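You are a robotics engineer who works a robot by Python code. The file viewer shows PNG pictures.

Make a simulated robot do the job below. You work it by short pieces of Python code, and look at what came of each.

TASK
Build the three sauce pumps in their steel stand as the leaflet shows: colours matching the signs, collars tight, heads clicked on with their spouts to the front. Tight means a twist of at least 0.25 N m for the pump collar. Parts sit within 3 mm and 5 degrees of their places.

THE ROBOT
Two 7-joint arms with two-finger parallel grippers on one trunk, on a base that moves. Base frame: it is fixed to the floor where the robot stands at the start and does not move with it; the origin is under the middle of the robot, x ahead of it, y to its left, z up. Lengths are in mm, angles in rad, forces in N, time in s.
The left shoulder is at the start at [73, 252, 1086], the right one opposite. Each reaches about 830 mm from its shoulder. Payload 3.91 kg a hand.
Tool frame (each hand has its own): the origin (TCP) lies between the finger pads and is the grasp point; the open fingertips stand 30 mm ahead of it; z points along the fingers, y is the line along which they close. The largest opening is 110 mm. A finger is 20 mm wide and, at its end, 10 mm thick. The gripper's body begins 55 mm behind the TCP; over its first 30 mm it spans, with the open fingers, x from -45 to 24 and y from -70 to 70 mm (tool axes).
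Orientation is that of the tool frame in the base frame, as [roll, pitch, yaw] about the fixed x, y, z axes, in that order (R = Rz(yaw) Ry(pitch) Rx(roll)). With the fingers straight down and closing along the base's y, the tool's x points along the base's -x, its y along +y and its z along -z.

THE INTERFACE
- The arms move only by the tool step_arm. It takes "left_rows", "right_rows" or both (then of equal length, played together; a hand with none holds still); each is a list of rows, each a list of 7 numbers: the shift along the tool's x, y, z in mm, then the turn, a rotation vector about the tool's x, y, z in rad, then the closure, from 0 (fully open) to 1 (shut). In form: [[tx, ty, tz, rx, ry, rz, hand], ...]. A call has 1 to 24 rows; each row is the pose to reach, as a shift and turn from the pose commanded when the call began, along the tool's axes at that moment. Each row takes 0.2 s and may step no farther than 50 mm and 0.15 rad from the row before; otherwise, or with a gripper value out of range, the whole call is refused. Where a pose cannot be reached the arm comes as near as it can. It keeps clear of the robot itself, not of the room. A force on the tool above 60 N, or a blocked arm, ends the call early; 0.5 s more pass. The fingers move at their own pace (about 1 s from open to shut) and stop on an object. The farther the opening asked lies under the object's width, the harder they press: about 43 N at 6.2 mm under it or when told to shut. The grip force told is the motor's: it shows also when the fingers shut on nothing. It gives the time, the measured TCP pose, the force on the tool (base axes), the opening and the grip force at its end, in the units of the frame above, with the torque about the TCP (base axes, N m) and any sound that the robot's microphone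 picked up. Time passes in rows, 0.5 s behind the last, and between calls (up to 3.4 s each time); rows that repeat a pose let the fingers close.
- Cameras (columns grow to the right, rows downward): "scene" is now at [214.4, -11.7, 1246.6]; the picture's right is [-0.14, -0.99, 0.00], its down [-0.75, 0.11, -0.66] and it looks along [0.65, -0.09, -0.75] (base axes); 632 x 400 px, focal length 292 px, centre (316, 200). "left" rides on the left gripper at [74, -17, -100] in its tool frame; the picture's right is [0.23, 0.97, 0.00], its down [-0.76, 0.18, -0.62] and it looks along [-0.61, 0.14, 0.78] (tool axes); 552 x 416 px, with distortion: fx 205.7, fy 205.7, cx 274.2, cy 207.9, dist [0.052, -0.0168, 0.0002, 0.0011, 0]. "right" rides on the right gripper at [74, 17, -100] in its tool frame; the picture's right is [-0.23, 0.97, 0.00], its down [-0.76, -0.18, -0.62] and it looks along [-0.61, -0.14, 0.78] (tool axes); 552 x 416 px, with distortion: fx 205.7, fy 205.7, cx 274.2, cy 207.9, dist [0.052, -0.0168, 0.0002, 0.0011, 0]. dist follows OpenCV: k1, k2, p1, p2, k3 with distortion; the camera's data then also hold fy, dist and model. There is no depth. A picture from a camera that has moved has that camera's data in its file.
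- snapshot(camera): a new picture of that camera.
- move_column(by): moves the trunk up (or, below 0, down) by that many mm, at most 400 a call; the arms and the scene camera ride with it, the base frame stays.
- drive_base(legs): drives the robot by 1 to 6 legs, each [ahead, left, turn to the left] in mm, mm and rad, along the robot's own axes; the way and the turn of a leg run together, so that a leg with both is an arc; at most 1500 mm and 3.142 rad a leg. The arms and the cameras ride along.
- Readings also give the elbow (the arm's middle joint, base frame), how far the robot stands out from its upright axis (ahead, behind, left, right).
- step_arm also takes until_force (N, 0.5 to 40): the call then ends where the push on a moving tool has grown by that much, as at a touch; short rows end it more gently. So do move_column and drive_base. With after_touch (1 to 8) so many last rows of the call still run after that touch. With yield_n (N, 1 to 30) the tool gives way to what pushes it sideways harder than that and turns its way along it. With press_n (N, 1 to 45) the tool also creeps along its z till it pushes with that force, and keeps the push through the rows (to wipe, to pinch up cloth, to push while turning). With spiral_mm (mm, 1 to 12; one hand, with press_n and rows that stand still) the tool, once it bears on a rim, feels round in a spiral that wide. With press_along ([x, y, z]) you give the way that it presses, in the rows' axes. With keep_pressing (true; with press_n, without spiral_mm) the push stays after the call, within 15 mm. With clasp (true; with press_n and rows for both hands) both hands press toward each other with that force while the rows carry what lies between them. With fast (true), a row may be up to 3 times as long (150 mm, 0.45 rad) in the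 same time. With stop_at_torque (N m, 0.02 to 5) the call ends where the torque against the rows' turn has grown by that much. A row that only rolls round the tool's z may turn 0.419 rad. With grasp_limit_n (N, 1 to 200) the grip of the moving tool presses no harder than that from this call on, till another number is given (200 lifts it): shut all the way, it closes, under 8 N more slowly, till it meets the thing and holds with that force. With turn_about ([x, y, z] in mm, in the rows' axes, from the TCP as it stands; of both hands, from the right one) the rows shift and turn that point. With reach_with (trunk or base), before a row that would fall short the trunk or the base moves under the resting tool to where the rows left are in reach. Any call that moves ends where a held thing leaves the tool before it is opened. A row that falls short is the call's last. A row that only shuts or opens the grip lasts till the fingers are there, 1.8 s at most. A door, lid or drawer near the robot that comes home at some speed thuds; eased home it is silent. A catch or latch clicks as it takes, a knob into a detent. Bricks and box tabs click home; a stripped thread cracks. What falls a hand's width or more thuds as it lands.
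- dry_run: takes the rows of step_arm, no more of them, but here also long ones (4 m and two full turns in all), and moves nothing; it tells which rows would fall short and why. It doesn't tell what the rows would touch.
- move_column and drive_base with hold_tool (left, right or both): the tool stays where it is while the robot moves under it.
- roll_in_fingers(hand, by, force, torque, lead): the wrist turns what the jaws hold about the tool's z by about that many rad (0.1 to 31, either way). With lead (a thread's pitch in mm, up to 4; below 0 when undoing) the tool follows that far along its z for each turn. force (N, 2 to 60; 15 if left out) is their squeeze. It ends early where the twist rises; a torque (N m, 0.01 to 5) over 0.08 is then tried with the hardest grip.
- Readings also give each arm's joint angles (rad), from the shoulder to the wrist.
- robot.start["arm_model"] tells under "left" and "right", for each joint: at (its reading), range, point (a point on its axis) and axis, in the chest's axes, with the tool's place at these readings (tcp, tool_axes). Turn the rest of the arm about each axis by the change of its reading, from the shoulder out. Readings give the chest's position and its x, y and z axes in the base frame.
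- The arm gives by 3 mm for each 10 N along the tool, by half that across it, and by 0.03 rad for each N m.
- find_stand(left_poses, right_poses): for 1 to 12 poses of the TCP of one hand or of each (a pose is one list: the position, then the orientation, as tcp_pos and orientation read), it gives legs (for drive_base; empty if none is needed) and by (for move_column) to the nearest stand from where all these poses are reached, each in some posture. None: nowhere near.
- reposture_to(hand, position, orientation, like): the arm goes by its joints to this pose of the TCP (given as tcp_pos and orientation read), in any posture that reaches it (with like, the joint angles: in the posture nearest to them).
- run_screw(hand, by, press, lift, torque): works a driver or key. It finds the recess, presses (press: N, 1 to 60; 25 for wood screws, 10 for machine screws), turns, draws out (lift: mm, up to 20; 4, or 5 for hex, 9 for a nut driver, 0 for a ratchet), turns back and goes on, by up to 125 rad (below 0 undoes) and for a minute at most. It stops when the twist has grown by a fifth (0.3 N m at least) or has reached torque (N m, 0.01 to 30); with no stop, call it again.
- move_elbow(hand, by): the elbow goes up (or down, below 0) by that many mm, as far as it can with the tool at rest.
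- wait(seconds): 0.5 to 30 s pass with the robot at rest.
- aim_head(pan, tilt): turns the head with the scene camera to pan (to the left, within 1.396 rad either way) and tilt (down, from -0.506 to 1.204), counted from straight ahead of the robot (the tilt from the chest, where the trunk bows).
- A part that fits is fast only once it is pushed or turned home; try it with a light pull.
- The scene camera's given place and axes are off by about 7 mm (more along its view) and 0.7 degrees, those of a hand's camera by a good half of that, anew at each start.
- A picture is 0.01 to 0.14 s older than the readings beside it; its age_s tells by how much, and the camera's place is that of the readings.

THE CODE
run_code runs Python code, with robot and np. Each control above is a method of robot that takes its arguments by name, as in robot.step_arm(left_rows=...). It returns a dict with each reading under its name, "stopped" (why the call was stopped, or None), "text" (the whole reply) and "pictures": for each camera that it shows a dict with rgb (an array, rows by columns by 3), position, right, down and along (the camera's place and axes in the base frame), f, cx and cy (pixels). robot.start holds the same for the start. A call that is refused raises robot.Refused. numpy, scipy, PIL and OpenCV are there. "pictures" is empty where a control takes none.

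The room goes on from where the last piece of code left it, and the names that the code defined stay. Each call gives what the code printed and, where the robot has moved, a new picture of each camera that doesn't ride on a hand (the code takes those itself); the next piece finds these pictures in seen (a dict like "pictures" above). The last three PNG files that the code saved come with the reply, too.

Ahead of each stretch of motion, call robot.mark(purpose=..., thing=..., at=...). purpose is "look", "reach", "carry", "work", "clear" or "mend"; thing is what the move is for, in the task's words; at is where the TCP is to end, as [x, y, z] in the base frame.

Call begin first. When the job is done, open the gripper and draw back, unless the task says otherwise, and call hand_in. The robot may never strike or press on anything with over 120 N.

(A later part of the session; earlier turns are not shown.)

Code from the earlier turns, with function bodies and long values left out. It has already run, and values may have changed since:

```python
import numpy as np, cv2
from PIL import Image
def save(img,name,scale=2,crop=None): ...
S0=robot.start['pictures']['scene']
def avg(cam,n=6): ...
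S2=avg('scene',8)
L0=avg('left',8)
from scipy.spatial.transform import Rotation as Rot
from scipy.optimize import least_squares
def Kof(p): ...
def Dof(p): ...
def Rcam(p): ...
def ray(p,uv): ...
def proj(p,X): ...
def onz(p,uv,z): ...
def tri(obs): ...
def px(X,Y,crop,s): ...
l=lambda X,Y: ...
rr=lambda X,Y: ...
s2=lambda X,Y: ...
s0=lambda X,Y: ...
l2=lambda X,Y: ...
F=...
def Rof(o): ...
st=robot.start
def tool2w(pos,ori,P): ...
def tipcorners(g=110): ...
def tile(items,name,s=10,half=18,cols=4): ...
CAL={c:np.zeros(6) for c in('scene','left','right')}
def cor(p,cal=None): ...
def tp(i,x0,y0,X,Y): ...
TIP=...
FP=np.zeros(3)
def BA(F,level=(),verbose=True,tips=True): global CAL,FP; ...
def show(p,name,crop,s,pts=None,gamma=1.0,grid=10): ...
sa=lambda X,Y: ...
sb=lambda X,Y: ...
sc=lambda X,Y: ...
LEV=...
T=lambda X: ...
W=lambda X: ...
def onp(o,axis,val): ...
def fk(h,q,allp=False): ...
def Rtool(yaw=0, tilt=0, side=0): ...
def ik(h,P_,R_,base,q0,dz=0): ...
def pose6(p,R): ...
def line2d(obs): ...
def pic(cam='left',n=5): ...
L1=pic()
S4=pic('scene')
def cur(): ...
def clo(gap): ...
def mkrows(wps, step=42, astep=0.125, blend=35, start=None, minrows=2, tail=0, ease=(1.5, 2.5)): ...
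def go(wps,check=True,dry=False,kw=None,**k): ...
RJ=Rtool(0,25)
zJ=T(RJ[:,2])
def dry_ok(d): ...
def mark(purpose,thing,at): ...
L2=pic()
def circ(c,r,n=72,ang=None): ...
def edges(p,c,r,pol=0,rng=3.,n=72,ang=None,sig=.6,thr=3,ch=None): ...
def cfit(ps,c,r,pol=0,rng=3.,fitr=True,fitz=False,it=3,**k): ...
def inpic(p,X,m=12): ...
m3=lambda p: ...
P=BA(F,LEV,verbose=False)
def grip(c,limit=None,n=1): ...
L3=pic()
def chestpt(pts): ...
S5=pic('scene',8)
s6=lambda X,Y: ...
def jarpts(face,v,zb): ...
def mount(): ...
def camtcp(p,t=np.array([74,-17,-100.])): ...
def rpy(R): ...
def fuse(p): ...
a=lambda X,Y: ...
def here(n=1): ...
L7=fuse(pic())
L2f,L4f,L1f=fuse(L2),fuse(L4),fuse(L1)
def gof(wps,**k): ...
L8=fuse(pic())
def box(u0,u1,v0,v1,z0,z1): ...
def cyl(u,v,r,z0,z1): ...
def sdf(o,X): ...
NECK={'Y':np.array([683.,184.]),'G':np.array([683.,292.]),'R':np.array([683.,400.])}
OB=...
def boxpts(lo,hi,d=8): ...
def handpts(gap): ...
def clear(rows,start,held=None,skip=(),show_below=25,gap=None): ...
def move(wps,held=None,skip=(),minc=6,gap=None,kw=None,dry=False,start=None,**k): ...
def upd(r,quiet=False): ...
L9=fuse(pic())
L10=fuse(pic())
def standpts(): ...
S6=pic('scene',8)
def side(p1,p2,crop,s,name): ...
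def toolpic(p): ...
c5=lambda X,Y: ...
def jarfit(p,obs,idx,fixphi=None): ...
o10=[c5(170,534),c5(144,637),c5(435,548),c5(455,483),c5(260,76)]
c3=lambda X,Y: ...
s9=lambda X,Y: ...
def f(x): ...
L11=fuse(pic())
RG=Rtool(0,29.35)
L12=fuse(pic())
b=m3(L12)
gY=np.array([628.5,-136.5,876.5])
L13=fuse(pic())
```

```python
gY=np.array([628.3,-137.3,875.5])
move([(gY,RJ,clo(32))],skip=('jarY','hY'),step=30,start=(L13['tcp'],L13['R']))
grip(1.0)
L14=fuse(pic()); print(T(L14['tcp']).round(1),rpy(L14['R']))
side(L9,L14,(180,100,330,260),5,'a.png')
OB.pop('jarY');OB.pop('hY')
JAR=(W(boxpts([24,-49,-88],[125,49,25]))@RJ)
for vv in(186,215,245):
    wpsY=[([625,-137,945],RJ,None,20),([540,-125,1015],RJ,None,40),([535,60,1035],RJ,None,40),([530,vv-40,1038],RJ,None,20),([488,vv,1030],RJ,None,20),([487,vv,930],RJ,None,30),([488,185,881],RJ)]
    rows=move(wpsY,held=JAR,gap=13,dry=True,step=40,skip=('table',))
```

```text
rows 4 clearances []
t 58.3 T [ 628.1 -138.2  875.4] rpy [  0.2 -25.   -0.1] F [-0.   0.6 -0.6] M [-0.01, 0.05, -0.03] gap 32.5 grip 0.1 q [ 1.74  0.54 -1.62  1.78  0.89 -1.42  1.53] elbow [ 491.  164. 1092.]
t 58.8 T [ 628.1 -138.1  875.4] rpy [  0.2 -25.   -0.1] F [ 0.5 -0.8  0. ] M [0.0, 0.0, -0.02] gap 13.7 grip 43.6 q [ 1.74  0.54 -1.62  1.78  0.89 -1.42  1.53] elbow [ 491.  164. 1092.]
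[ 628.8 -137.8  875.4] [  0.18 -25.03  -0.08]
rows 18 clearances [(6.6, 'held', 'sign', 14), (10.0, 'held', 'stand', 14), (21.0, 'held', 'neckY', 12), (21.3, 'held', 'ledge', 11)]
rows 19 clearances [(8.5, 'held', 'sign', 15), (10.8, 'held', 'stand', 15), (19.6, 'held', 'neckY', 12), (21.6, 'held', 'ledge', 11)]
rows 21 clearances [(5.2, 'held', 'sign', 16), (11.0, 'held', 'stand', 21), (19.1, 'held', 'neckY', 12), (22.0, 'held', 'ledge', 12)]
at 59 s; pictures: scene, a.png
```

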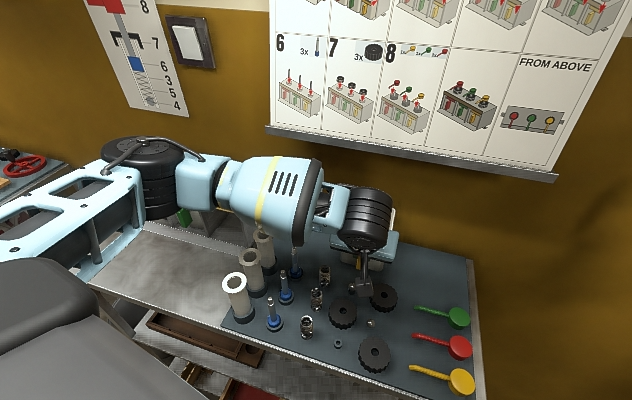

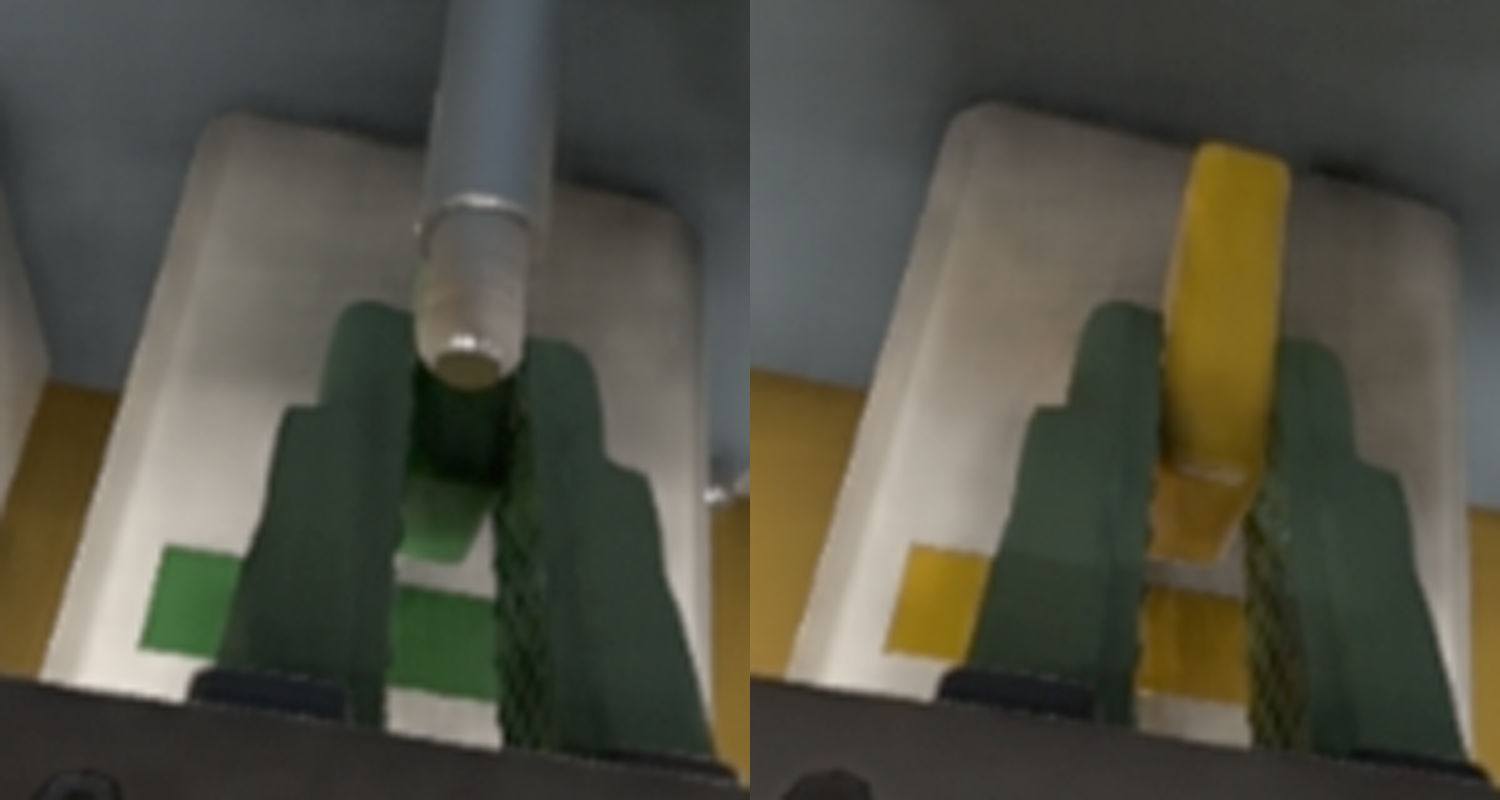

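```python
mark('carry','yellow jar',[487,185,878.5])
wpsY=[([625,-137,945],RJ,None,20),([538,-125,1012],RJ,None,40),([530,60,1036],RJ,None,40),([520,160,1042],RJ,None,20),([482,200,1042],RJ,None,15),([482,195,930],RJ,None,30),([487,185,878.5],RJ)]
move(wpsY,held=JAR,gap=13,step=34,skip=('table',),minc=9)
L15=fuse(pic()); print(T(L15['tcp']).round(1),rpy(L15['R']))
side(L14,L15,(180,100,330,260),5,'a.png')
show(L15,'b.png',(0,0,552,300),3,pts=standpts(),gamma=.8)
oY=[c5(912-750,546),c5(887-750,650),c5(1185-750,562),c5(1210-750,472),c5(1000-750,102)]
print(jarfit(L14,oY,[0,1,2,3,4]));print(jarfit(L15,oY,[0,1,2,3,4]))
```

```text
rows 22 clearances [(11.0, 'held', 'sign', 22), (12.0, 'held', 'stand', 22), (19.6, 'held', 'ledge', 13)]
t 63.7 T [485.6 186.6 878.6] rpy [  0.1 -24.8  -0.1] F [-0.7 -0.  -1.2] M [0.0, 0.11, -0.02] gap 13.7 grip 42.9 q [ 1.67  1.69 -1.77  2.42  0.78 -1.01  1.18] elbow [ 224.  407. 1170.]
[486.3 187.1 878.4] [  0.19 -24.76  -0.07]
(array([ 655.3613019 , -137.11272464,  787.62392974,   -1.47680054]), array([ 0.5,  1.9,  0.4,  0.6, -1.5, -1.2,  0.4, -1. ,  0.6, -0.3]))
(array([512.37448547, 187.83535296, 790.52004026,  -1.2064418 ]), array([ 0.5,  1.9,  0.4,  0.6, -1.5, -1.2,  0.4, -1.1,  0.5, -0.3]))
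at 64 s; pictures: scene, a.png, b.png
```

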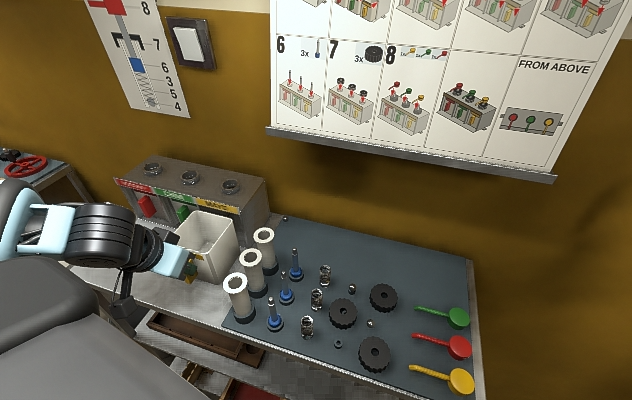

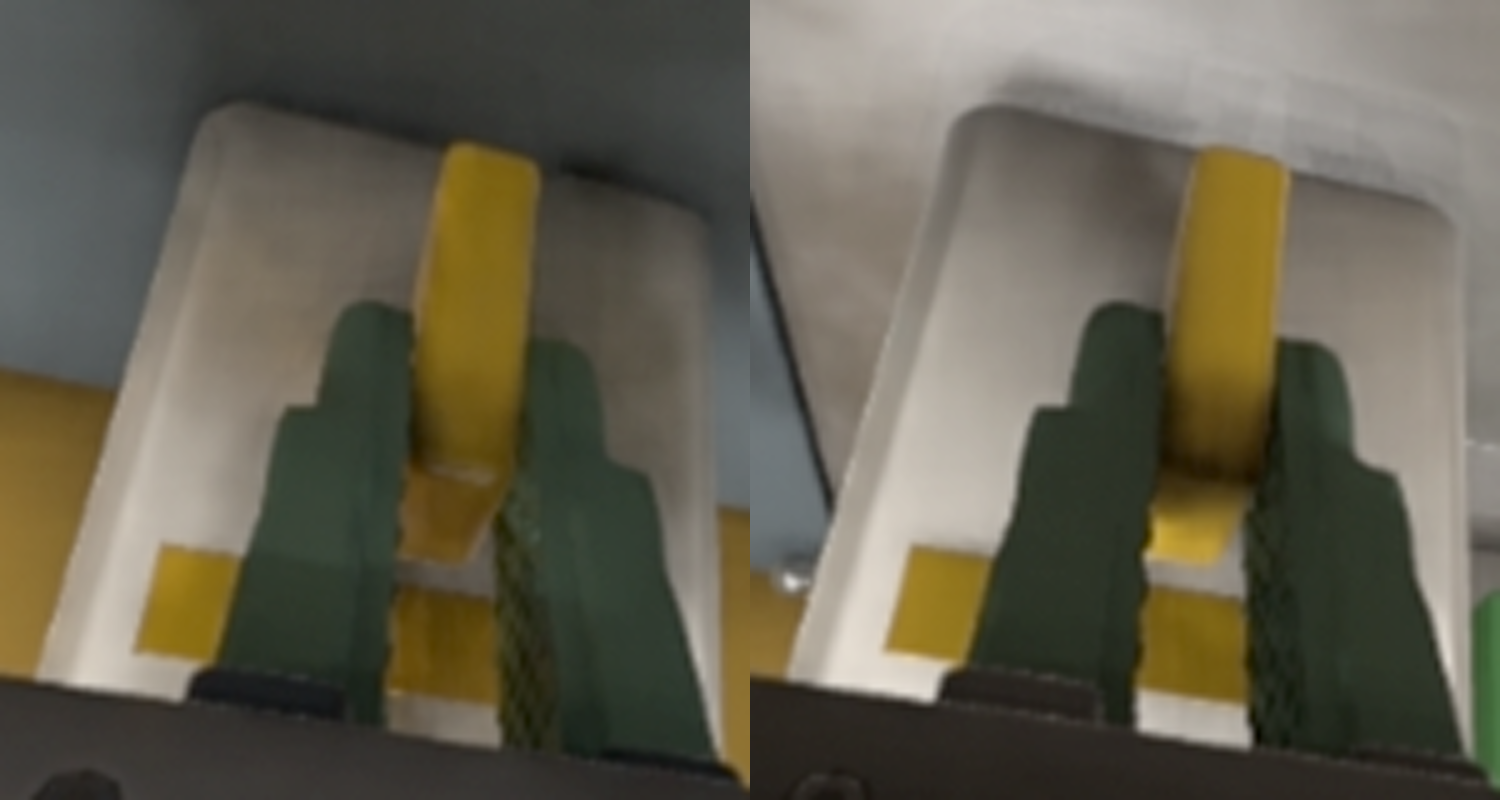

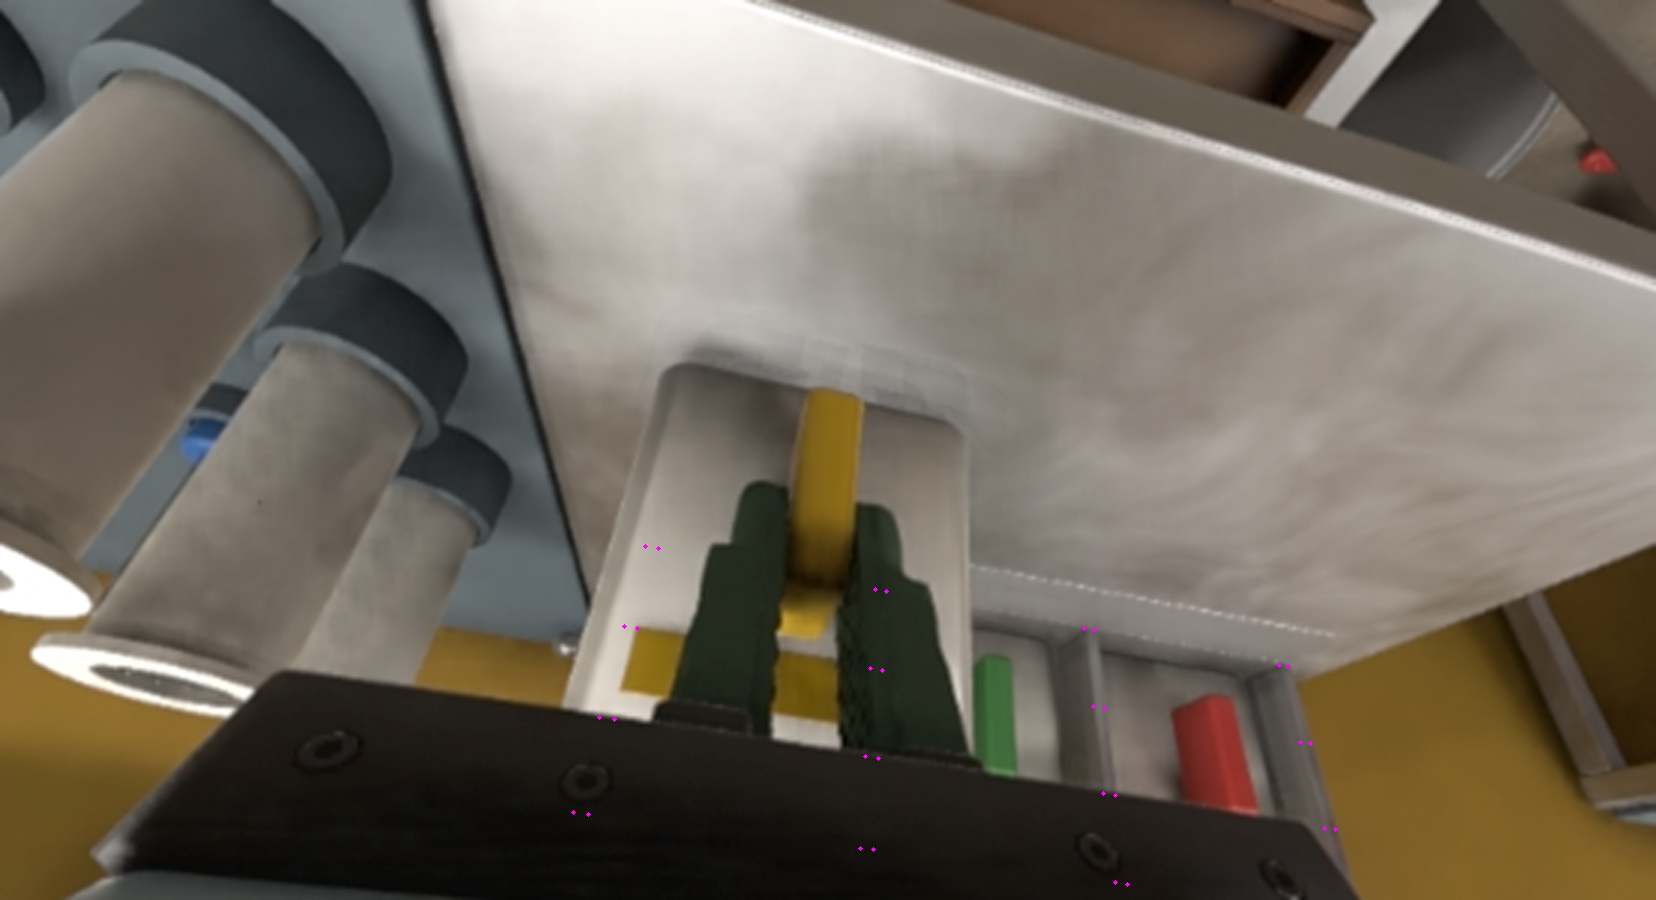

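```python
mark('carry','yellow jar',[617,184.8,878.5])
go([([491,184.8,878.6],RJ,None,2),([625,184.8,878.6],RJ)],start=(L15['tcp'],L15['R']),step=12,kw=dict(until_force=5),ease=(2,1))
L16=fuse(pic()); print(T(L16['tcp']).round(1),rpy(L16['R']))
print(jarfit(L16,oY,[0,1,2,3,4]))
show(L16,'a.png',(0,0,552,300),3,pts=standpts(),gamma=.7)
```

```text
t 69.9 T [616.7 183.2 879.2] rpy [ -0.2 -24.9   0. ] F [ 0.6  0.5 -1.6] M [-0.02, 0.1, 0.02] gap 13.7 grip 43.3 q [ 1.7   1.4  -1.64  2.    1.   -1.    0.98] elbow [ 316.  377. 1142.]
   > stopped in row 14 (left hand): the force on the tool changed by as much as was asked; the commanded pose now lies on the row's line, as far along as the tool got
[617.1 183.  879. ] [ -0.2  -24.98   0.08]
(array([643.49948921, 183.72443851, 791.3640735 ,  -1.4361122 ]), array([ 0.5,  1.7,  0.3,  0.5, -1.5, -1.1,  0.5, -0.9,  0.6, -0.2]))
at 70 s; pictures: scene, a.png
```

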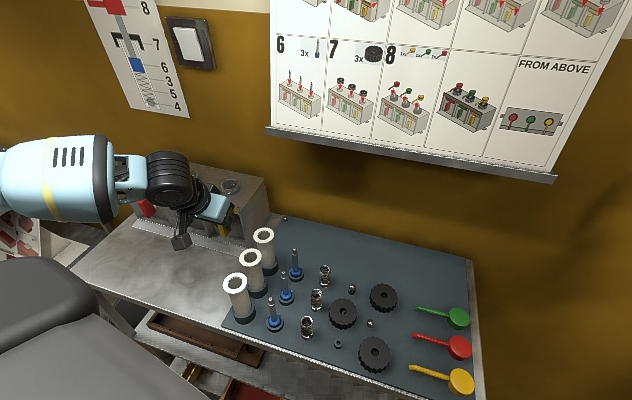

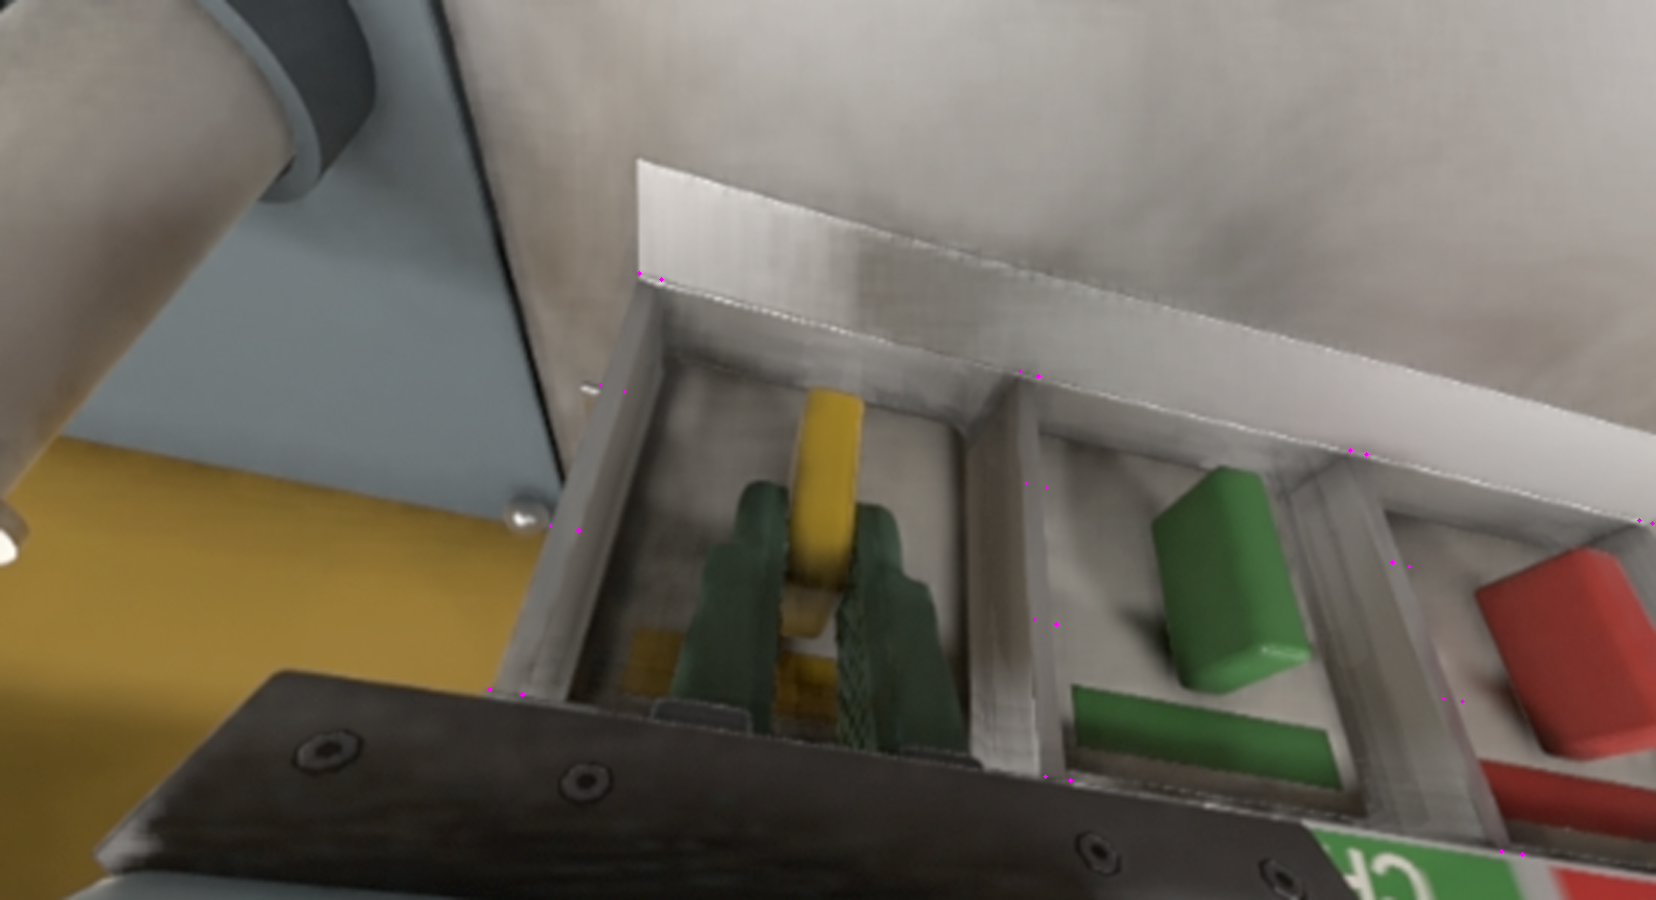

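```python
r=upd(robot.step_arm(left_rows=[list(L16['R'].T@W([0.5,0.8,-3.4]))+[0,0,0,1.0]]))
mark('clear','yellow jar',[590,184,935])
grip(clo(34))
RV=Rtool()
mark('reach','barrel',[589,58,924])
move([([590,184,935],RJ,clo(40),20),([585,140,985],Rtool(0,10),clo(60),30),([589,58,975],RV,clo(60))],step=42,minc=3,skip=('stand',))
L17=fuse(pic()); print(T(L17['tcp']).round(1),rpy(L17['R']))
show(L17,'a.png',(0,0,552,300),3,pts=np.r_[circ(T(P['barrel3']),21),circ(T(P['barrel2']),21),circ([*NECK['Y'],928.6],20)],gamma=.8)
S7=pic('scene'); show(S7,'b.png',(100,140,320,290),7,gamma=.8)
```

```text
t 70.4 T [617.3 184.2 876.3] rpy [ -0.3 -25.1   0.1] F [-2.3 -0.  -0.9] M [0.01, 0.21, 0.01] gap 13.7 grip 43.0 q [ 1.69  1.4  -1.64  1.99  1.   -1.    0.98] elbow [ 313.  380. 1145.]
t 71.2 T [617.4 184.8 875.7] rpy [ -0.3 -25.1   0.1] F [ 0.7  0.2 -0.4] M [0.04, 0.01, 0.01] gap 34.4 grip 0.0 q [ 1.69  1.4  -1.64  1.99  1.   -0.99  0.98] elbow [ 318.  379. 1141.]
rows 8 clearances [(4.0, 'finger', 'sign', 2), (12.5, 'body', 'sign', 1), (16.0, 'body', 'ledge', 8), (25.0, 'body', 'leaflet', 8)]
t 73.3 T [589.3  55.6 975.2] rpy [ 0.  -0.1  0.1] F [ 1.  -0.3 -0.1] M [0.01, -0.01, 0.01] gap 59.1 grip 0.1 q [ 1.92  1.06 -1.5   1.93  1.55 -1.6   1.06] elbow [ 412.  309. 1154.]
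[588.9  55.9 975.4] [ 0.02 -0.13  0.11]
at 73 s; pictures: scene, a.png, b.png
```

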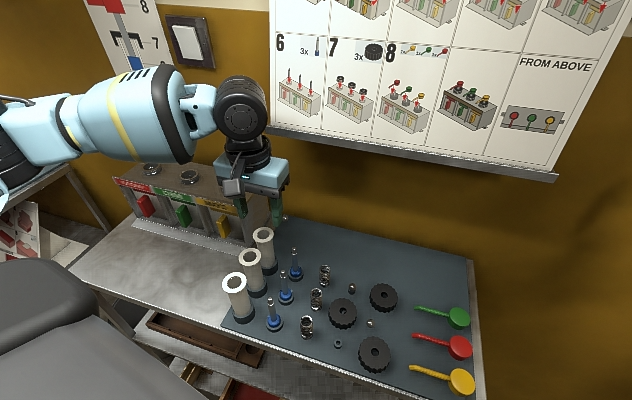

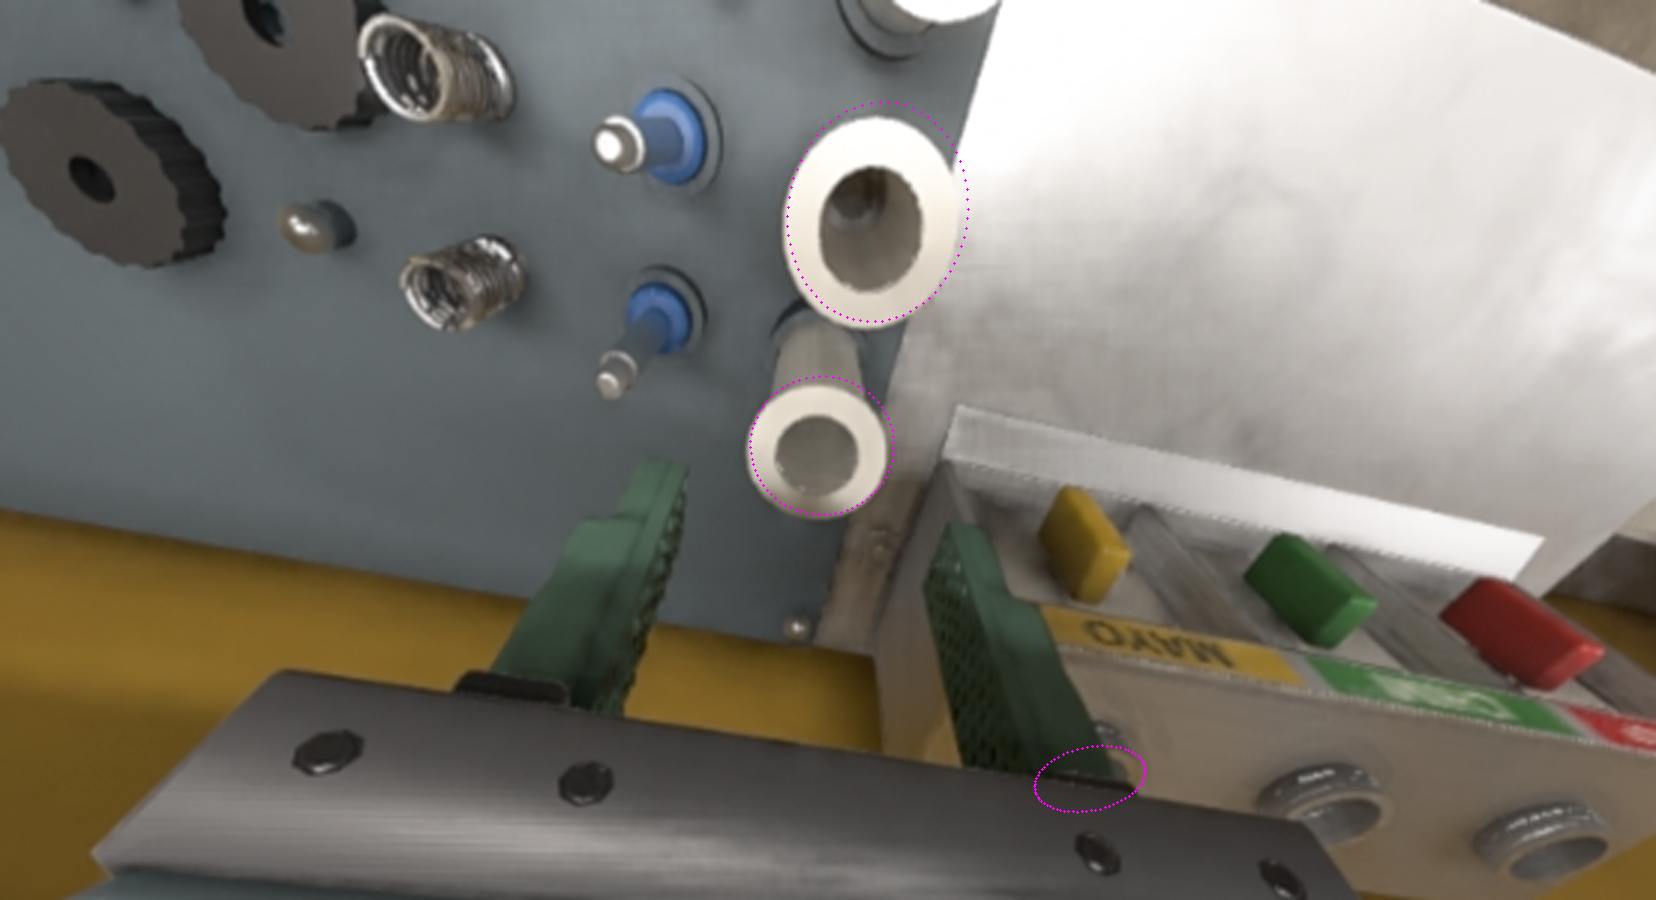

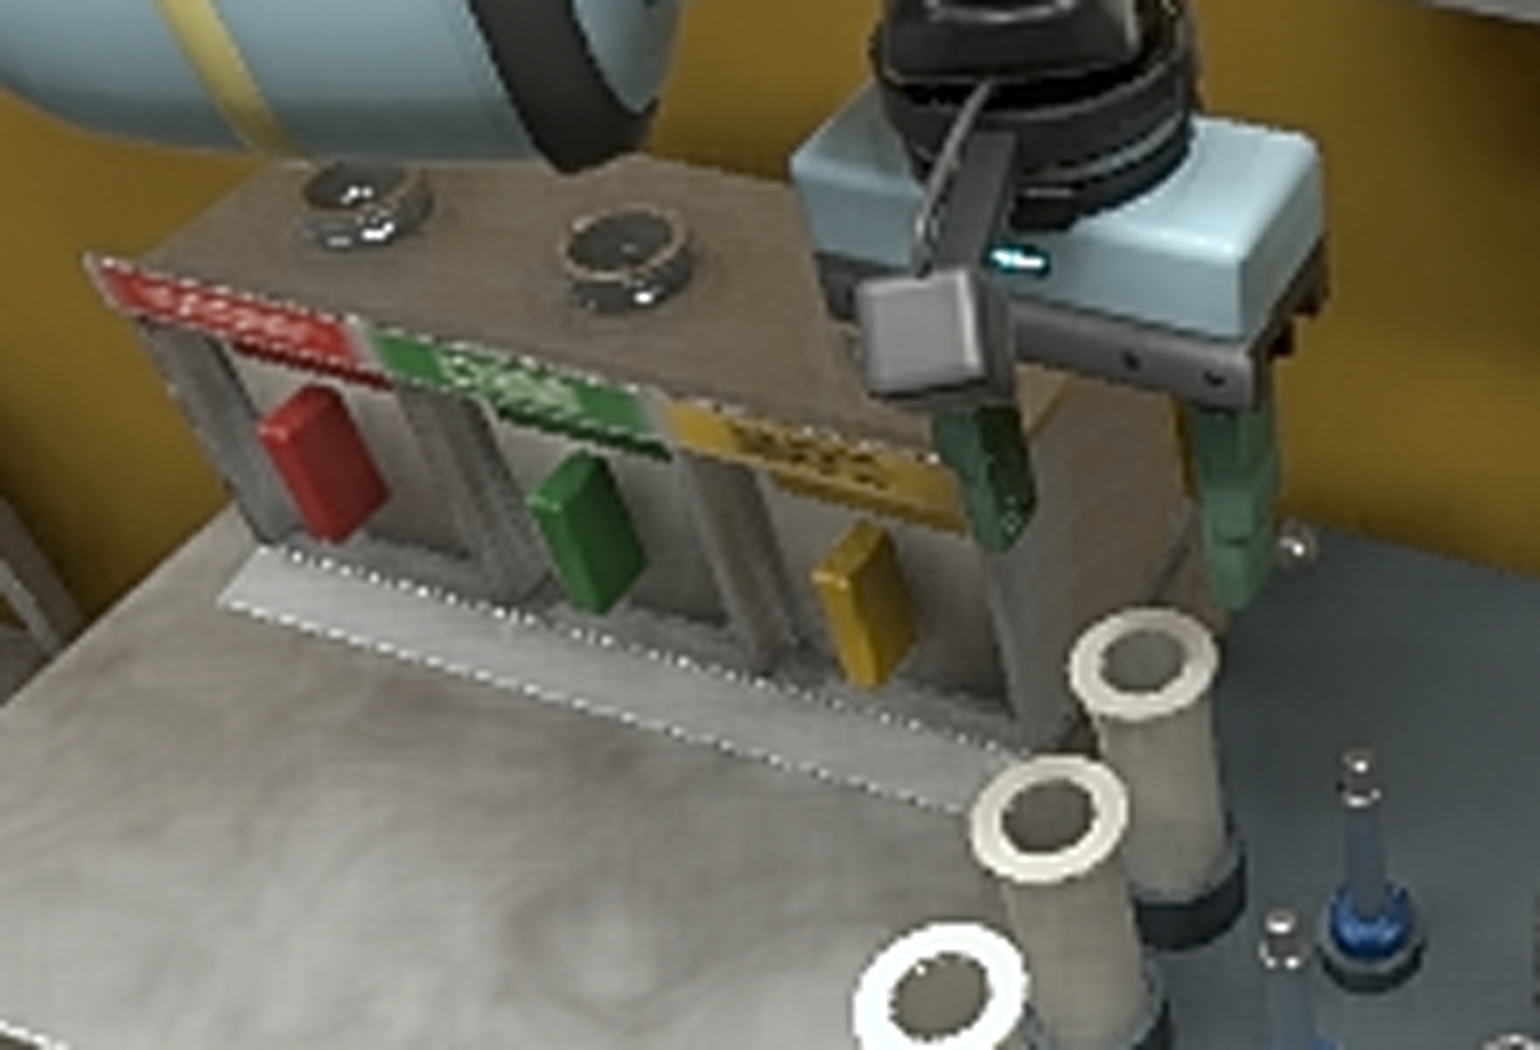

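```python
L0f,L3f=fuse(L0),fuse(L3)
rep={id(L0):L0f,id(L1):L1f,id(L2):L2f}
for k in F: F[k]=[(rep.get(id(p),p),uv) for p,uv in F[k]]
TIP=[(L0,)+t[1:] if t[0] is L0 else t for t in TIP]
def addc(k,p,r_,pol,rng=3.5,**kw):
    c,r2,e,m=cfit(p,T(P[k]),r_,pol,rng=rng,**kw); print(k,c.round(1),round(r2,1),round(e,2),m)
    if e<.25 and m>25: F[k].append((p,tuple(proj(cor(p),W(c))[0])))
for k,p in[('barrel3',L17),('barrel2',L17),('barrel3',L8),('barrel2',L8),('barrel3',L9)]: addc(k,p,12.2,1,rng=4.5)
for k,p in[('collar3',L17),('collar3',L3f),('collar3',L4f),('collar3',L13)]: addc(k,p,6.6,1,rng=3)
for k in('barrel1','barrel2','barrel3'):
    addc(k,S7,12.2,1,rng=2)
for k in('collar1','collar2','collar3'): addc(k,S7,6.6,1,rng=2)
def add(p,**kw):
    for k,xy in kw.items(): F.setdefault(k,[]).append((p,px(*xy,(0,0),3)))
add(L17,lipR=(957,405),lipL=(1545,538),lip2R=(941,459))
add(L16,lipR=(637,158),lip2R=(639,276))
add(L12,lipL=(1456,365),lip2L=(1371,442),lip2R=(158,135))
add(L7,lipL=(1071,274),lip2L=(1025,368))
add(L11,lipR=(378,414)); add(L10,lipR=(368,433))
add(L9,lipR=(1362,320),yBL=(331,575),yTL=(297,638))
add(L8,yBL=(461,454),yTL=(443,495),yBR=(171,395),yTR=(137,438))
add(L2f,yBR=(1085,577),yTR=(1088,617)); add(L3f,yBR=(1171,712),yTR=(1179,772),yBL=(1424,758),yTL=(1439,814)); add(L4f,yBR=(1132,479),yTR=(1139,519),yBL=(1339,522),yTL=(1349,561))
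from scipy.sparse import lil_matrix
def BA2(F,level=(),sp=.6,sr=.08):
    global CAL,FP
    names=list(F); cams=list(CAL)
    X0=[tri([(cor(p),uv) for p,uv in F[k]])[0] for k in names]
    pics={}
    for i,k in enumerate(names):
        for p,uv in F[k]: pics.setdefault(id(p),[p,[],[]]); pics[id(p)][1].append(i); pics[id(p)][2].append(uv)
    pl=list(pics.values()); nX=3*len(names)
    x0=np.concatenate([np.concatenate([CAL[c] for c in cams]),FP,np.ravel(X0),np.zeros(6*len(pl))])
    RC=[Rcam(p) for p,_,_ in pl]
    def pj(p,R,c,X):
        pos=p['position']+R@c[:3]; R2=R@Rot.from_rotvec(c[3:]).as_matrix(); cc=(X-pos)@R2
        x=cc[:,0]/cc[:,2]; y=cc[:,1]/cc[:,2]; k1,k2,p1,p2,k3=Dof(p); r2=x*x+y*y; s=1+k1*r2+k2*r2*r2
        return np.stack([p['f']*(x*s+2*p1*x*y+p2*(r2+2*x*x))+p['cx'],p['f']*(y*s+p1*(r2+2*y*y)+2*p2*x*y)+p['cy']],1)
    TP={'left':toolpic(L0)}
    TT=[]
    for p,h,s,xx,o,uv in TIP:
        q=TP['left'] if p is L0 else p; TT.append((q,Rcam(q),None if p is L0 else (np.array(st[h+'_tcp_pos']),Rof(st[h+'_orientation'])),s,xx,uv))
    def res(x):
        cal={c:x[6*i:6*i+6] for i,c in enumerate(cams)}; fp=x[18:21]; X=x[21:21+nX].reshape(-1,3); D=x[21+nX:].reshape(-1,6); r=[]
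        for c in cams:
            s=1 if c=='scene' else .55
            r+=[cal[c][:3]/(np.array([4,4,7])*s),cal[c][3:]/(.009*s)]
        r+=[fp/np.array([2,2,.5]),(D[:,:3]/sp).ravel(),(D[:,3:]/np.radians(sr)).ravel()]
        for (p,ii,uv),R,d in zip(pl,RC,D): r.append(((pj(p,R,cal[p['cam']]+d,X[ii])-np.array(uv))/.35).ravel())
        for q,R,fr,s,xx,uv in TT:
            Xt=np.array([[xx+np.sign(xx)*fp[2],s*(55+fp[0]),30+fp[1]]])
            if fr is not None: Xt=Xt@fr[1].T+fr[0]
            r.append((pj(q,R,cal[q['cam']],Xt)[0]-uv)/(.7 if fr is None else 1.5))
        for g in level:
            z=np.array([X[names.index(k)][2] for k in g if k in names]); r.append((z-z.mean())/.3)
        return np.concatenate(r)
    so=least_squares(res,x0,loss='soft_l1',f_scale=1.5,x_scale='jac',max_nfev=25)
    x=so.x; CAL={c:x[6*i:6*i+6] for i,c in enumerate(cams)}; FP=x[18:21]
    sd=np.sqrt(np.diag(np.linalg.inv(so.jac.T@so.jac)))
    for i,c in enumerate(cams): print(c,np.round(CAL[c][:3],1),np.round(np.degrees(CAL[c][3:]),2),'sd',sd[6*i:6*i+3].round(1),np.degrees(sd[6*i+3:6*i+6]).round(2))
    print('finger',FP.round(2),'cost',so.cost,len(so.fun))
    D=x[21+nX:].reshape(-1,6); print('pose rms',D[:,:3].std().round(2),np.degrees(D[:,3:].std()).round(3))
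    return {k:x[21+3*i:24+3*i] for i,k in enumerate(names)}
import time; t0=time.time(); P=BA2(F,LEV); print(time.time()-t0)
for k in P: print(k,T(P[k]).round(1))
```

```text
barrel3 [591.3  57.  902.2] 12.4 0.09 70
barrel2 [534.3  57.  902.2] 12.4 0.1 72
barrel3 [590.8  58.1 902.2] 12.4 0.13 72
barrel2 [533.5  58.5 902.2] 12.7 0.11 48
barrel3 [590.5  59.8 902.2] 12.6 0.13 67
collar3 [ 591.7 -198.   810.5] 6.7 0.04 72
collar3 [ 588.8 -196.4  810.5] 6.8 0.06 72
collar3 [ 589.6 -196.3  810.5] 6.8 0.07 72
collar3 [ 589.3 -197.7  810.5] 6.8 0.06 72
barrel1 [475.2  58.  902.2] 12.2 0.11 72
barrel2 [532.2  58.3 902.2] 12.2 0.1 72
barrel3 [589.6  58.3 902.2] 12.3 0.09 72
collar1 [ 475.2 -197.   810.4] 6.8 0.1 72
collar2 [ 531.  -126.6  810.5] 6.8 0.1 64
collar3 [ 589.4 -196.9  810.5] 6.8 0.08 72
scene [7.2 5.4 1.6] [-0.65 -0.23 -0.62] sd [0.7 1.  0.8] [0.1  0.08 0.06]
left [2.3 0.4 1.2] [-0.19  0.1   0.1 ] sd [0.3 0.6 0.7] [0.11 0.06 0.06]
right [2.3 0.8 4.3] [-0.44  0.16 -0.19] sd [0.7 0.9 1.1] [0.19 0.15 0.11]
finger [ 1.16  0.23 -0.44] cost 111.81583499534612 649
pose rms 0.3 0.027
13.781363725662231
barrel1 [475.   58.1 900.6]
barrel2 [532.   58.1 900.6]
barrel3 [589.   57.9 900.6]
rod1 [474.5  -6.7 880.9]
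rod2 [530.7  -6.6 881. ]
rod3 [587.6  -6.9 881. ]
ball3 [741.9  80.4 790.6]
ball2 [ 528.9 -181.8  795.5]
ball1 [ 589.1 -131.6  802.8]
ring [ 474.7 -131.5  795.3]
collar1 [ 475.  -197.1  808.2]
collar2 [ 530.9 -126.2  808.2]
collar3 [ 589.  -197.1  808.3]
headY [ 473.8 -340.3  806.2]
headR [ 531.3 -340.5  806.1]
headG [ 588.3 -340.4  806.2]
matFL [440.2  92.  785.5]
matFR [ 441.  -365.6  785.5]
lipR [600.7 128.1 780. ]
lipL [600.8 456.8 780.1]
signR [623.6 129.7 903.2]
spring1 [473.8 -71.6 841.9]
spring2 [531.3 -72.1 841.4]
spring3 [587.6 -72.3 841.5]
gTL [652.3  33.6 890.6]
gTR [653.2 -37.6 890.5]
gBL [651.   33.4 876.7]
gBR [652.2 -37.8 876.4]
rTL [ 653.2 -236.6  890.7]
rTR [ 652.8 -307.5  890.8]
rBL [ 652.2 -236.   876.4]
rBR [ 652.7 -307.4  876.4]
yTL [ 652.6 -101.1  890.8]
yBL [ 652.  -100.8  876.4]
ghF [627.8  -1.8 870.2]
ghB [651.8  -1.6 870.2]
rhF [ 627.8 -272.1  870.1]
rhB [ 651.9 -272.3  870.3]
yhF [ 626.6 -136.5  870. ]
lip2R [624.9 128.3 786.7]
lip2L [625.1 456.9 786.8]
signTR [625.1 128.5 923.3]
signTL [624.3 459.4 923.3]
neckY [681.7 183.2 927.1]
yBR [ 652.6 -172.7  876. ]
yTR [ 652.8 -173.   891.3]
at 73 s; pictures: none, as the robot has not moved
```

```python
print('barrel3 in L17',cfit(L17,[589,58,900.6],12.2,1),cfit(L17,[589,58,900.6],20.7,-1))
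for k,ps in[('Y',[L0f,L1f,S4,S5,S6]),('G',[S0,S2,S5,S6,S7]),('R',[L17,S0,S2,S5,S6,S7])]:
    print(k,cfit(ps,[*NECK[k],927],17,1,rng=2,fitz=True))
def ntile(lst,name,s=10,half=26):
    T_=[]
    for p,c,rs in lst:
        u=proj(cor(p),W(c))[0]; x0,y0=int(u[0])-half,int(u[1])-half
        im=cv2.copyMakeBorder(p['rgb'],100,100,100,100,cv2.BORDER_CONSTANT)[y0+100:y0+100+2*half,x0+100:x0+100+2*half]
        im=cv2.resize(np.ascontiguousarray((255*(im/255.)**.7).astype(np.uint8)),None,fx=s,fy=s,interpolation=cv2.INTER_CUBIC)
        for r_,dz in rs:
            for q in proj(cor(p),circ(np.array(c)+[0,0,dz],r_,36)): cv2.circle(im,(int((q[0]-x0+.5)*s),int((q[1]-y0+.5)*s)),1,(255,0,255),-1)
        T_.append(im)
    while len(T_)%3: T_.append(np.zeros_like(T_[0]))
    Image.fromarray(np.vstack([np.hstack(T_[i:i+3]) for i in range(0,len(T_),3)])).save(name)
rs=[(17,0),(20.5,0)]
ntile([(L0f,[683,184,927],rs),(L1f,[683,184,927],rs),(L8,[683,184,927],rs),(L17,[683,292,927],rs),(L17,[683,400,927],rs),(L8,[683,292,927],rs)],'a.png',half=28,s=9)
```

```text
barrel3 in L17 (array([589.88761536,  56.76696291, 900.6       ]), np.float64(12.356003421668358), np.float64(0.08860603792191896), 70) (array([589.8758553 ,  56.76942785, 900.6       ]), np.float64(20.527281708252644), np.float64(0.08147923766225951), 72)
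Y (array([685.22454539, 185.5222282 , 924.86503487]), np.float64(16.464420611807054), np.float64(0.21823205846052585), 335)
G (array([684.53396388, 293.12564311, 926.19050147]), np.float64(16.522859059822533), np.float64(0.14380372126002827), 355)
R (array([688.11400645, 404.67927805, 923.0411245 ]), np.float64(16.69921063518849), np.float64(0.20308012118622473), 396)
at 73 s; pictures: a.png
```

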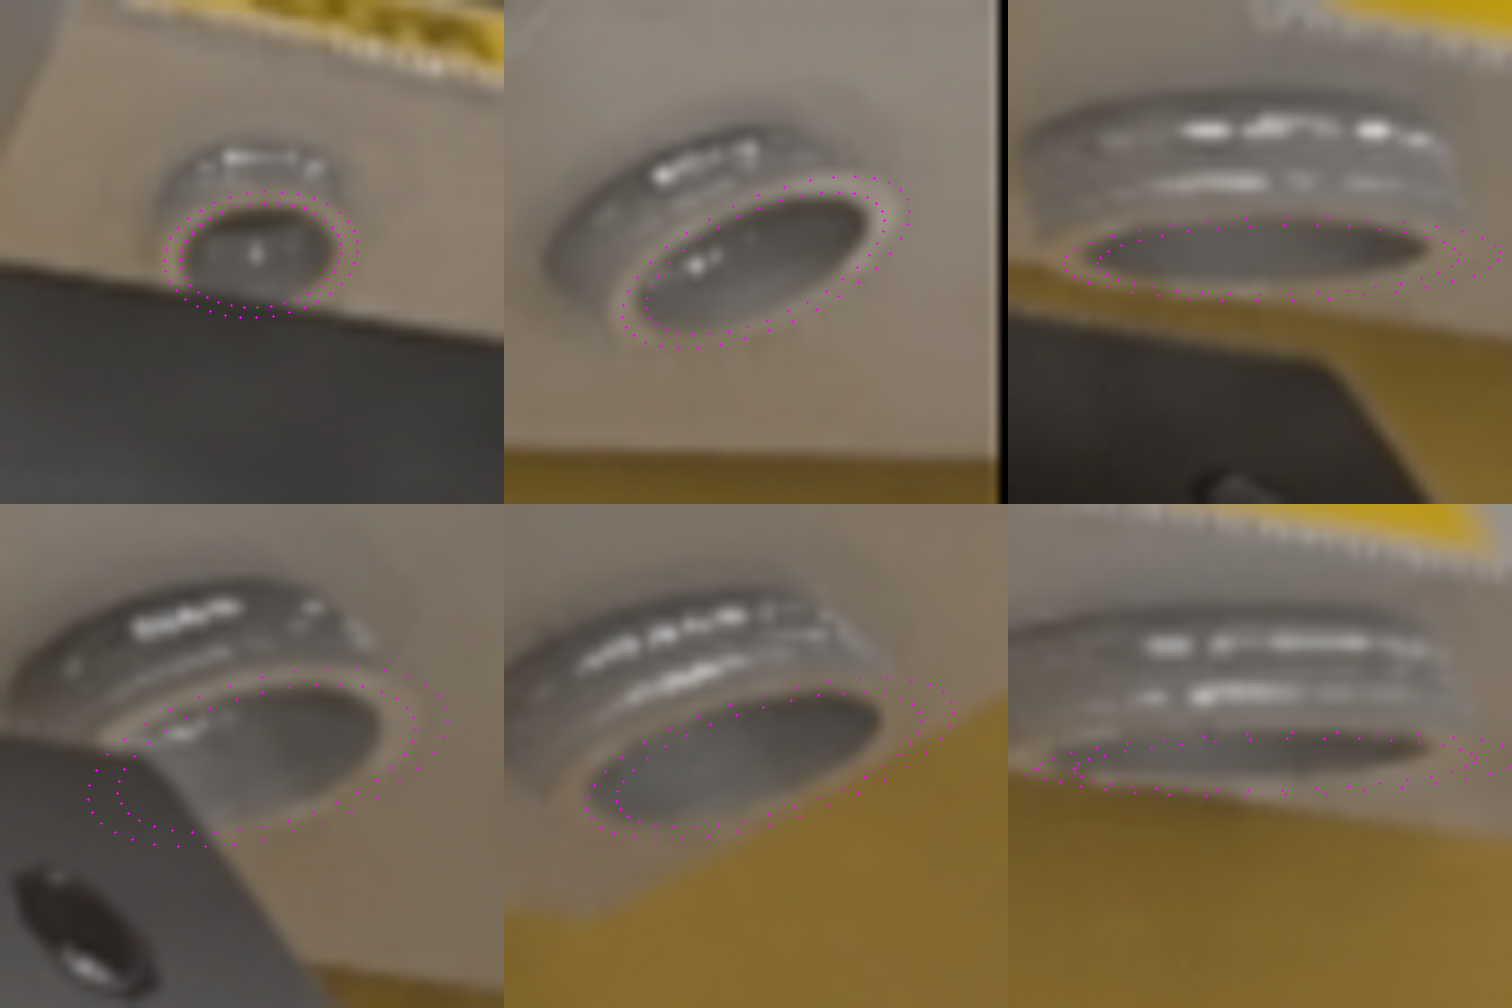

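```python
NECK={'Y':np.array([686.,185.]),'G':np.array([686.,292.5]),'R':np.array([686.,400.])}
for k,ps in[('Y',[L0f,L1f,L8,S4,S5,S6]),('G',[L8,L17,S0,S2,S5,S6,S7]),('R',[L17,S0,S2,S5,S6,S7])]:
    print(k,cfit(ps,[*NECK[k],924.5],16.5,1,rng=2.5,fitz=True))
    for p in ps: print('    ',p['cam'],cfit(p,[*NECK[k],924.5],16.5,1,rng=2.5,fitr=False)[0].round(1))
for k,c in NECK.items(): OB['neck'+k]=cyl(*c,23,900,926)
mark('reach','barrel',[589.5,57.3,922.5])
move([([589.5,57.3,922.5],RV,clo(54))],start=(L17['tcp'],L17['R']),skip=('barrel3',),step=28)
L18=fuse(pic()); print(T(L18['tcp']).round(1),rpy(L18['R']))
print(cfit(L18,[589,58,900.6],12.2,1,rng=5))
show(L18,'a.png',(0,0,552,300),3,gamma=.9)
```

```text
Y (array([685.07566271, 185.0058688 , 925.12691395]), np.float64(16.397096779186867), np.float64(0.23217155941600895), 404)
     left [686.  184.9 924.5]
     left [685.1 185.5 924.5]
     left [688.1 186.7 924.5]
     scene [686.4 187.  924.5]
     scene [685.5 186.1 924.5]
     scene [686.  186.7 924.5]
G (array([686.49229749, 294.52156689, 924.59910524]), np.float64(16.541990670011668), np.float64(0.19325855411898776), 465)
     left [687.9 295.3 924.5]
     left [686.2 292.5 924.5]
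     scene [687.1 294.6 924.5]
     scene [686.6 294.4 924.5]
     scene [686.1 294.8 924.5]
     scene [686.7 295.4 924.5]
     scene [686.5 295.3 924.5]
R (array([688.35597454, 404.98043759, 922.80280416]), np.float64(16.75525294217799), np.float64(0.20804753987984156), 403)
     left [686.2 400.5 924.5]
     scene [687.3 402.9 924.5]
     scene [687.2 402.9 924.5]
     scene [686.3 403.  924.5]
     scene [686.6 403.7 924.5]
     scene [686.  403.4 924.5]
rows 4 clearances [(16.1, 'body', 'ledge', 1), (21.0, 'finger', 'rod3', 4), (24.5, 'body', 'leaflet', 4)]
t 74.7 T [589.5  56.5 922.6] rpy [-0.1  0.  -0.1] F [-1.4  0.4  0.2] M [0.02, 0.02, -0.01] gap 54.1 grip 0.0 q [ 1.82  1.05 -1.53  1.91  1.46 -1.5   1.05] elbow [ 411.  310. 1137.]
[589.3  57.8 922. ] [-0.06  0.05  0.02]
(array([588.61027503,  57.55632607, 900.6       ]), np.float64(12.135299996664452), np.float64(0.09696205456094956), 41)
at 75 s; pictures: scene, a.png
```

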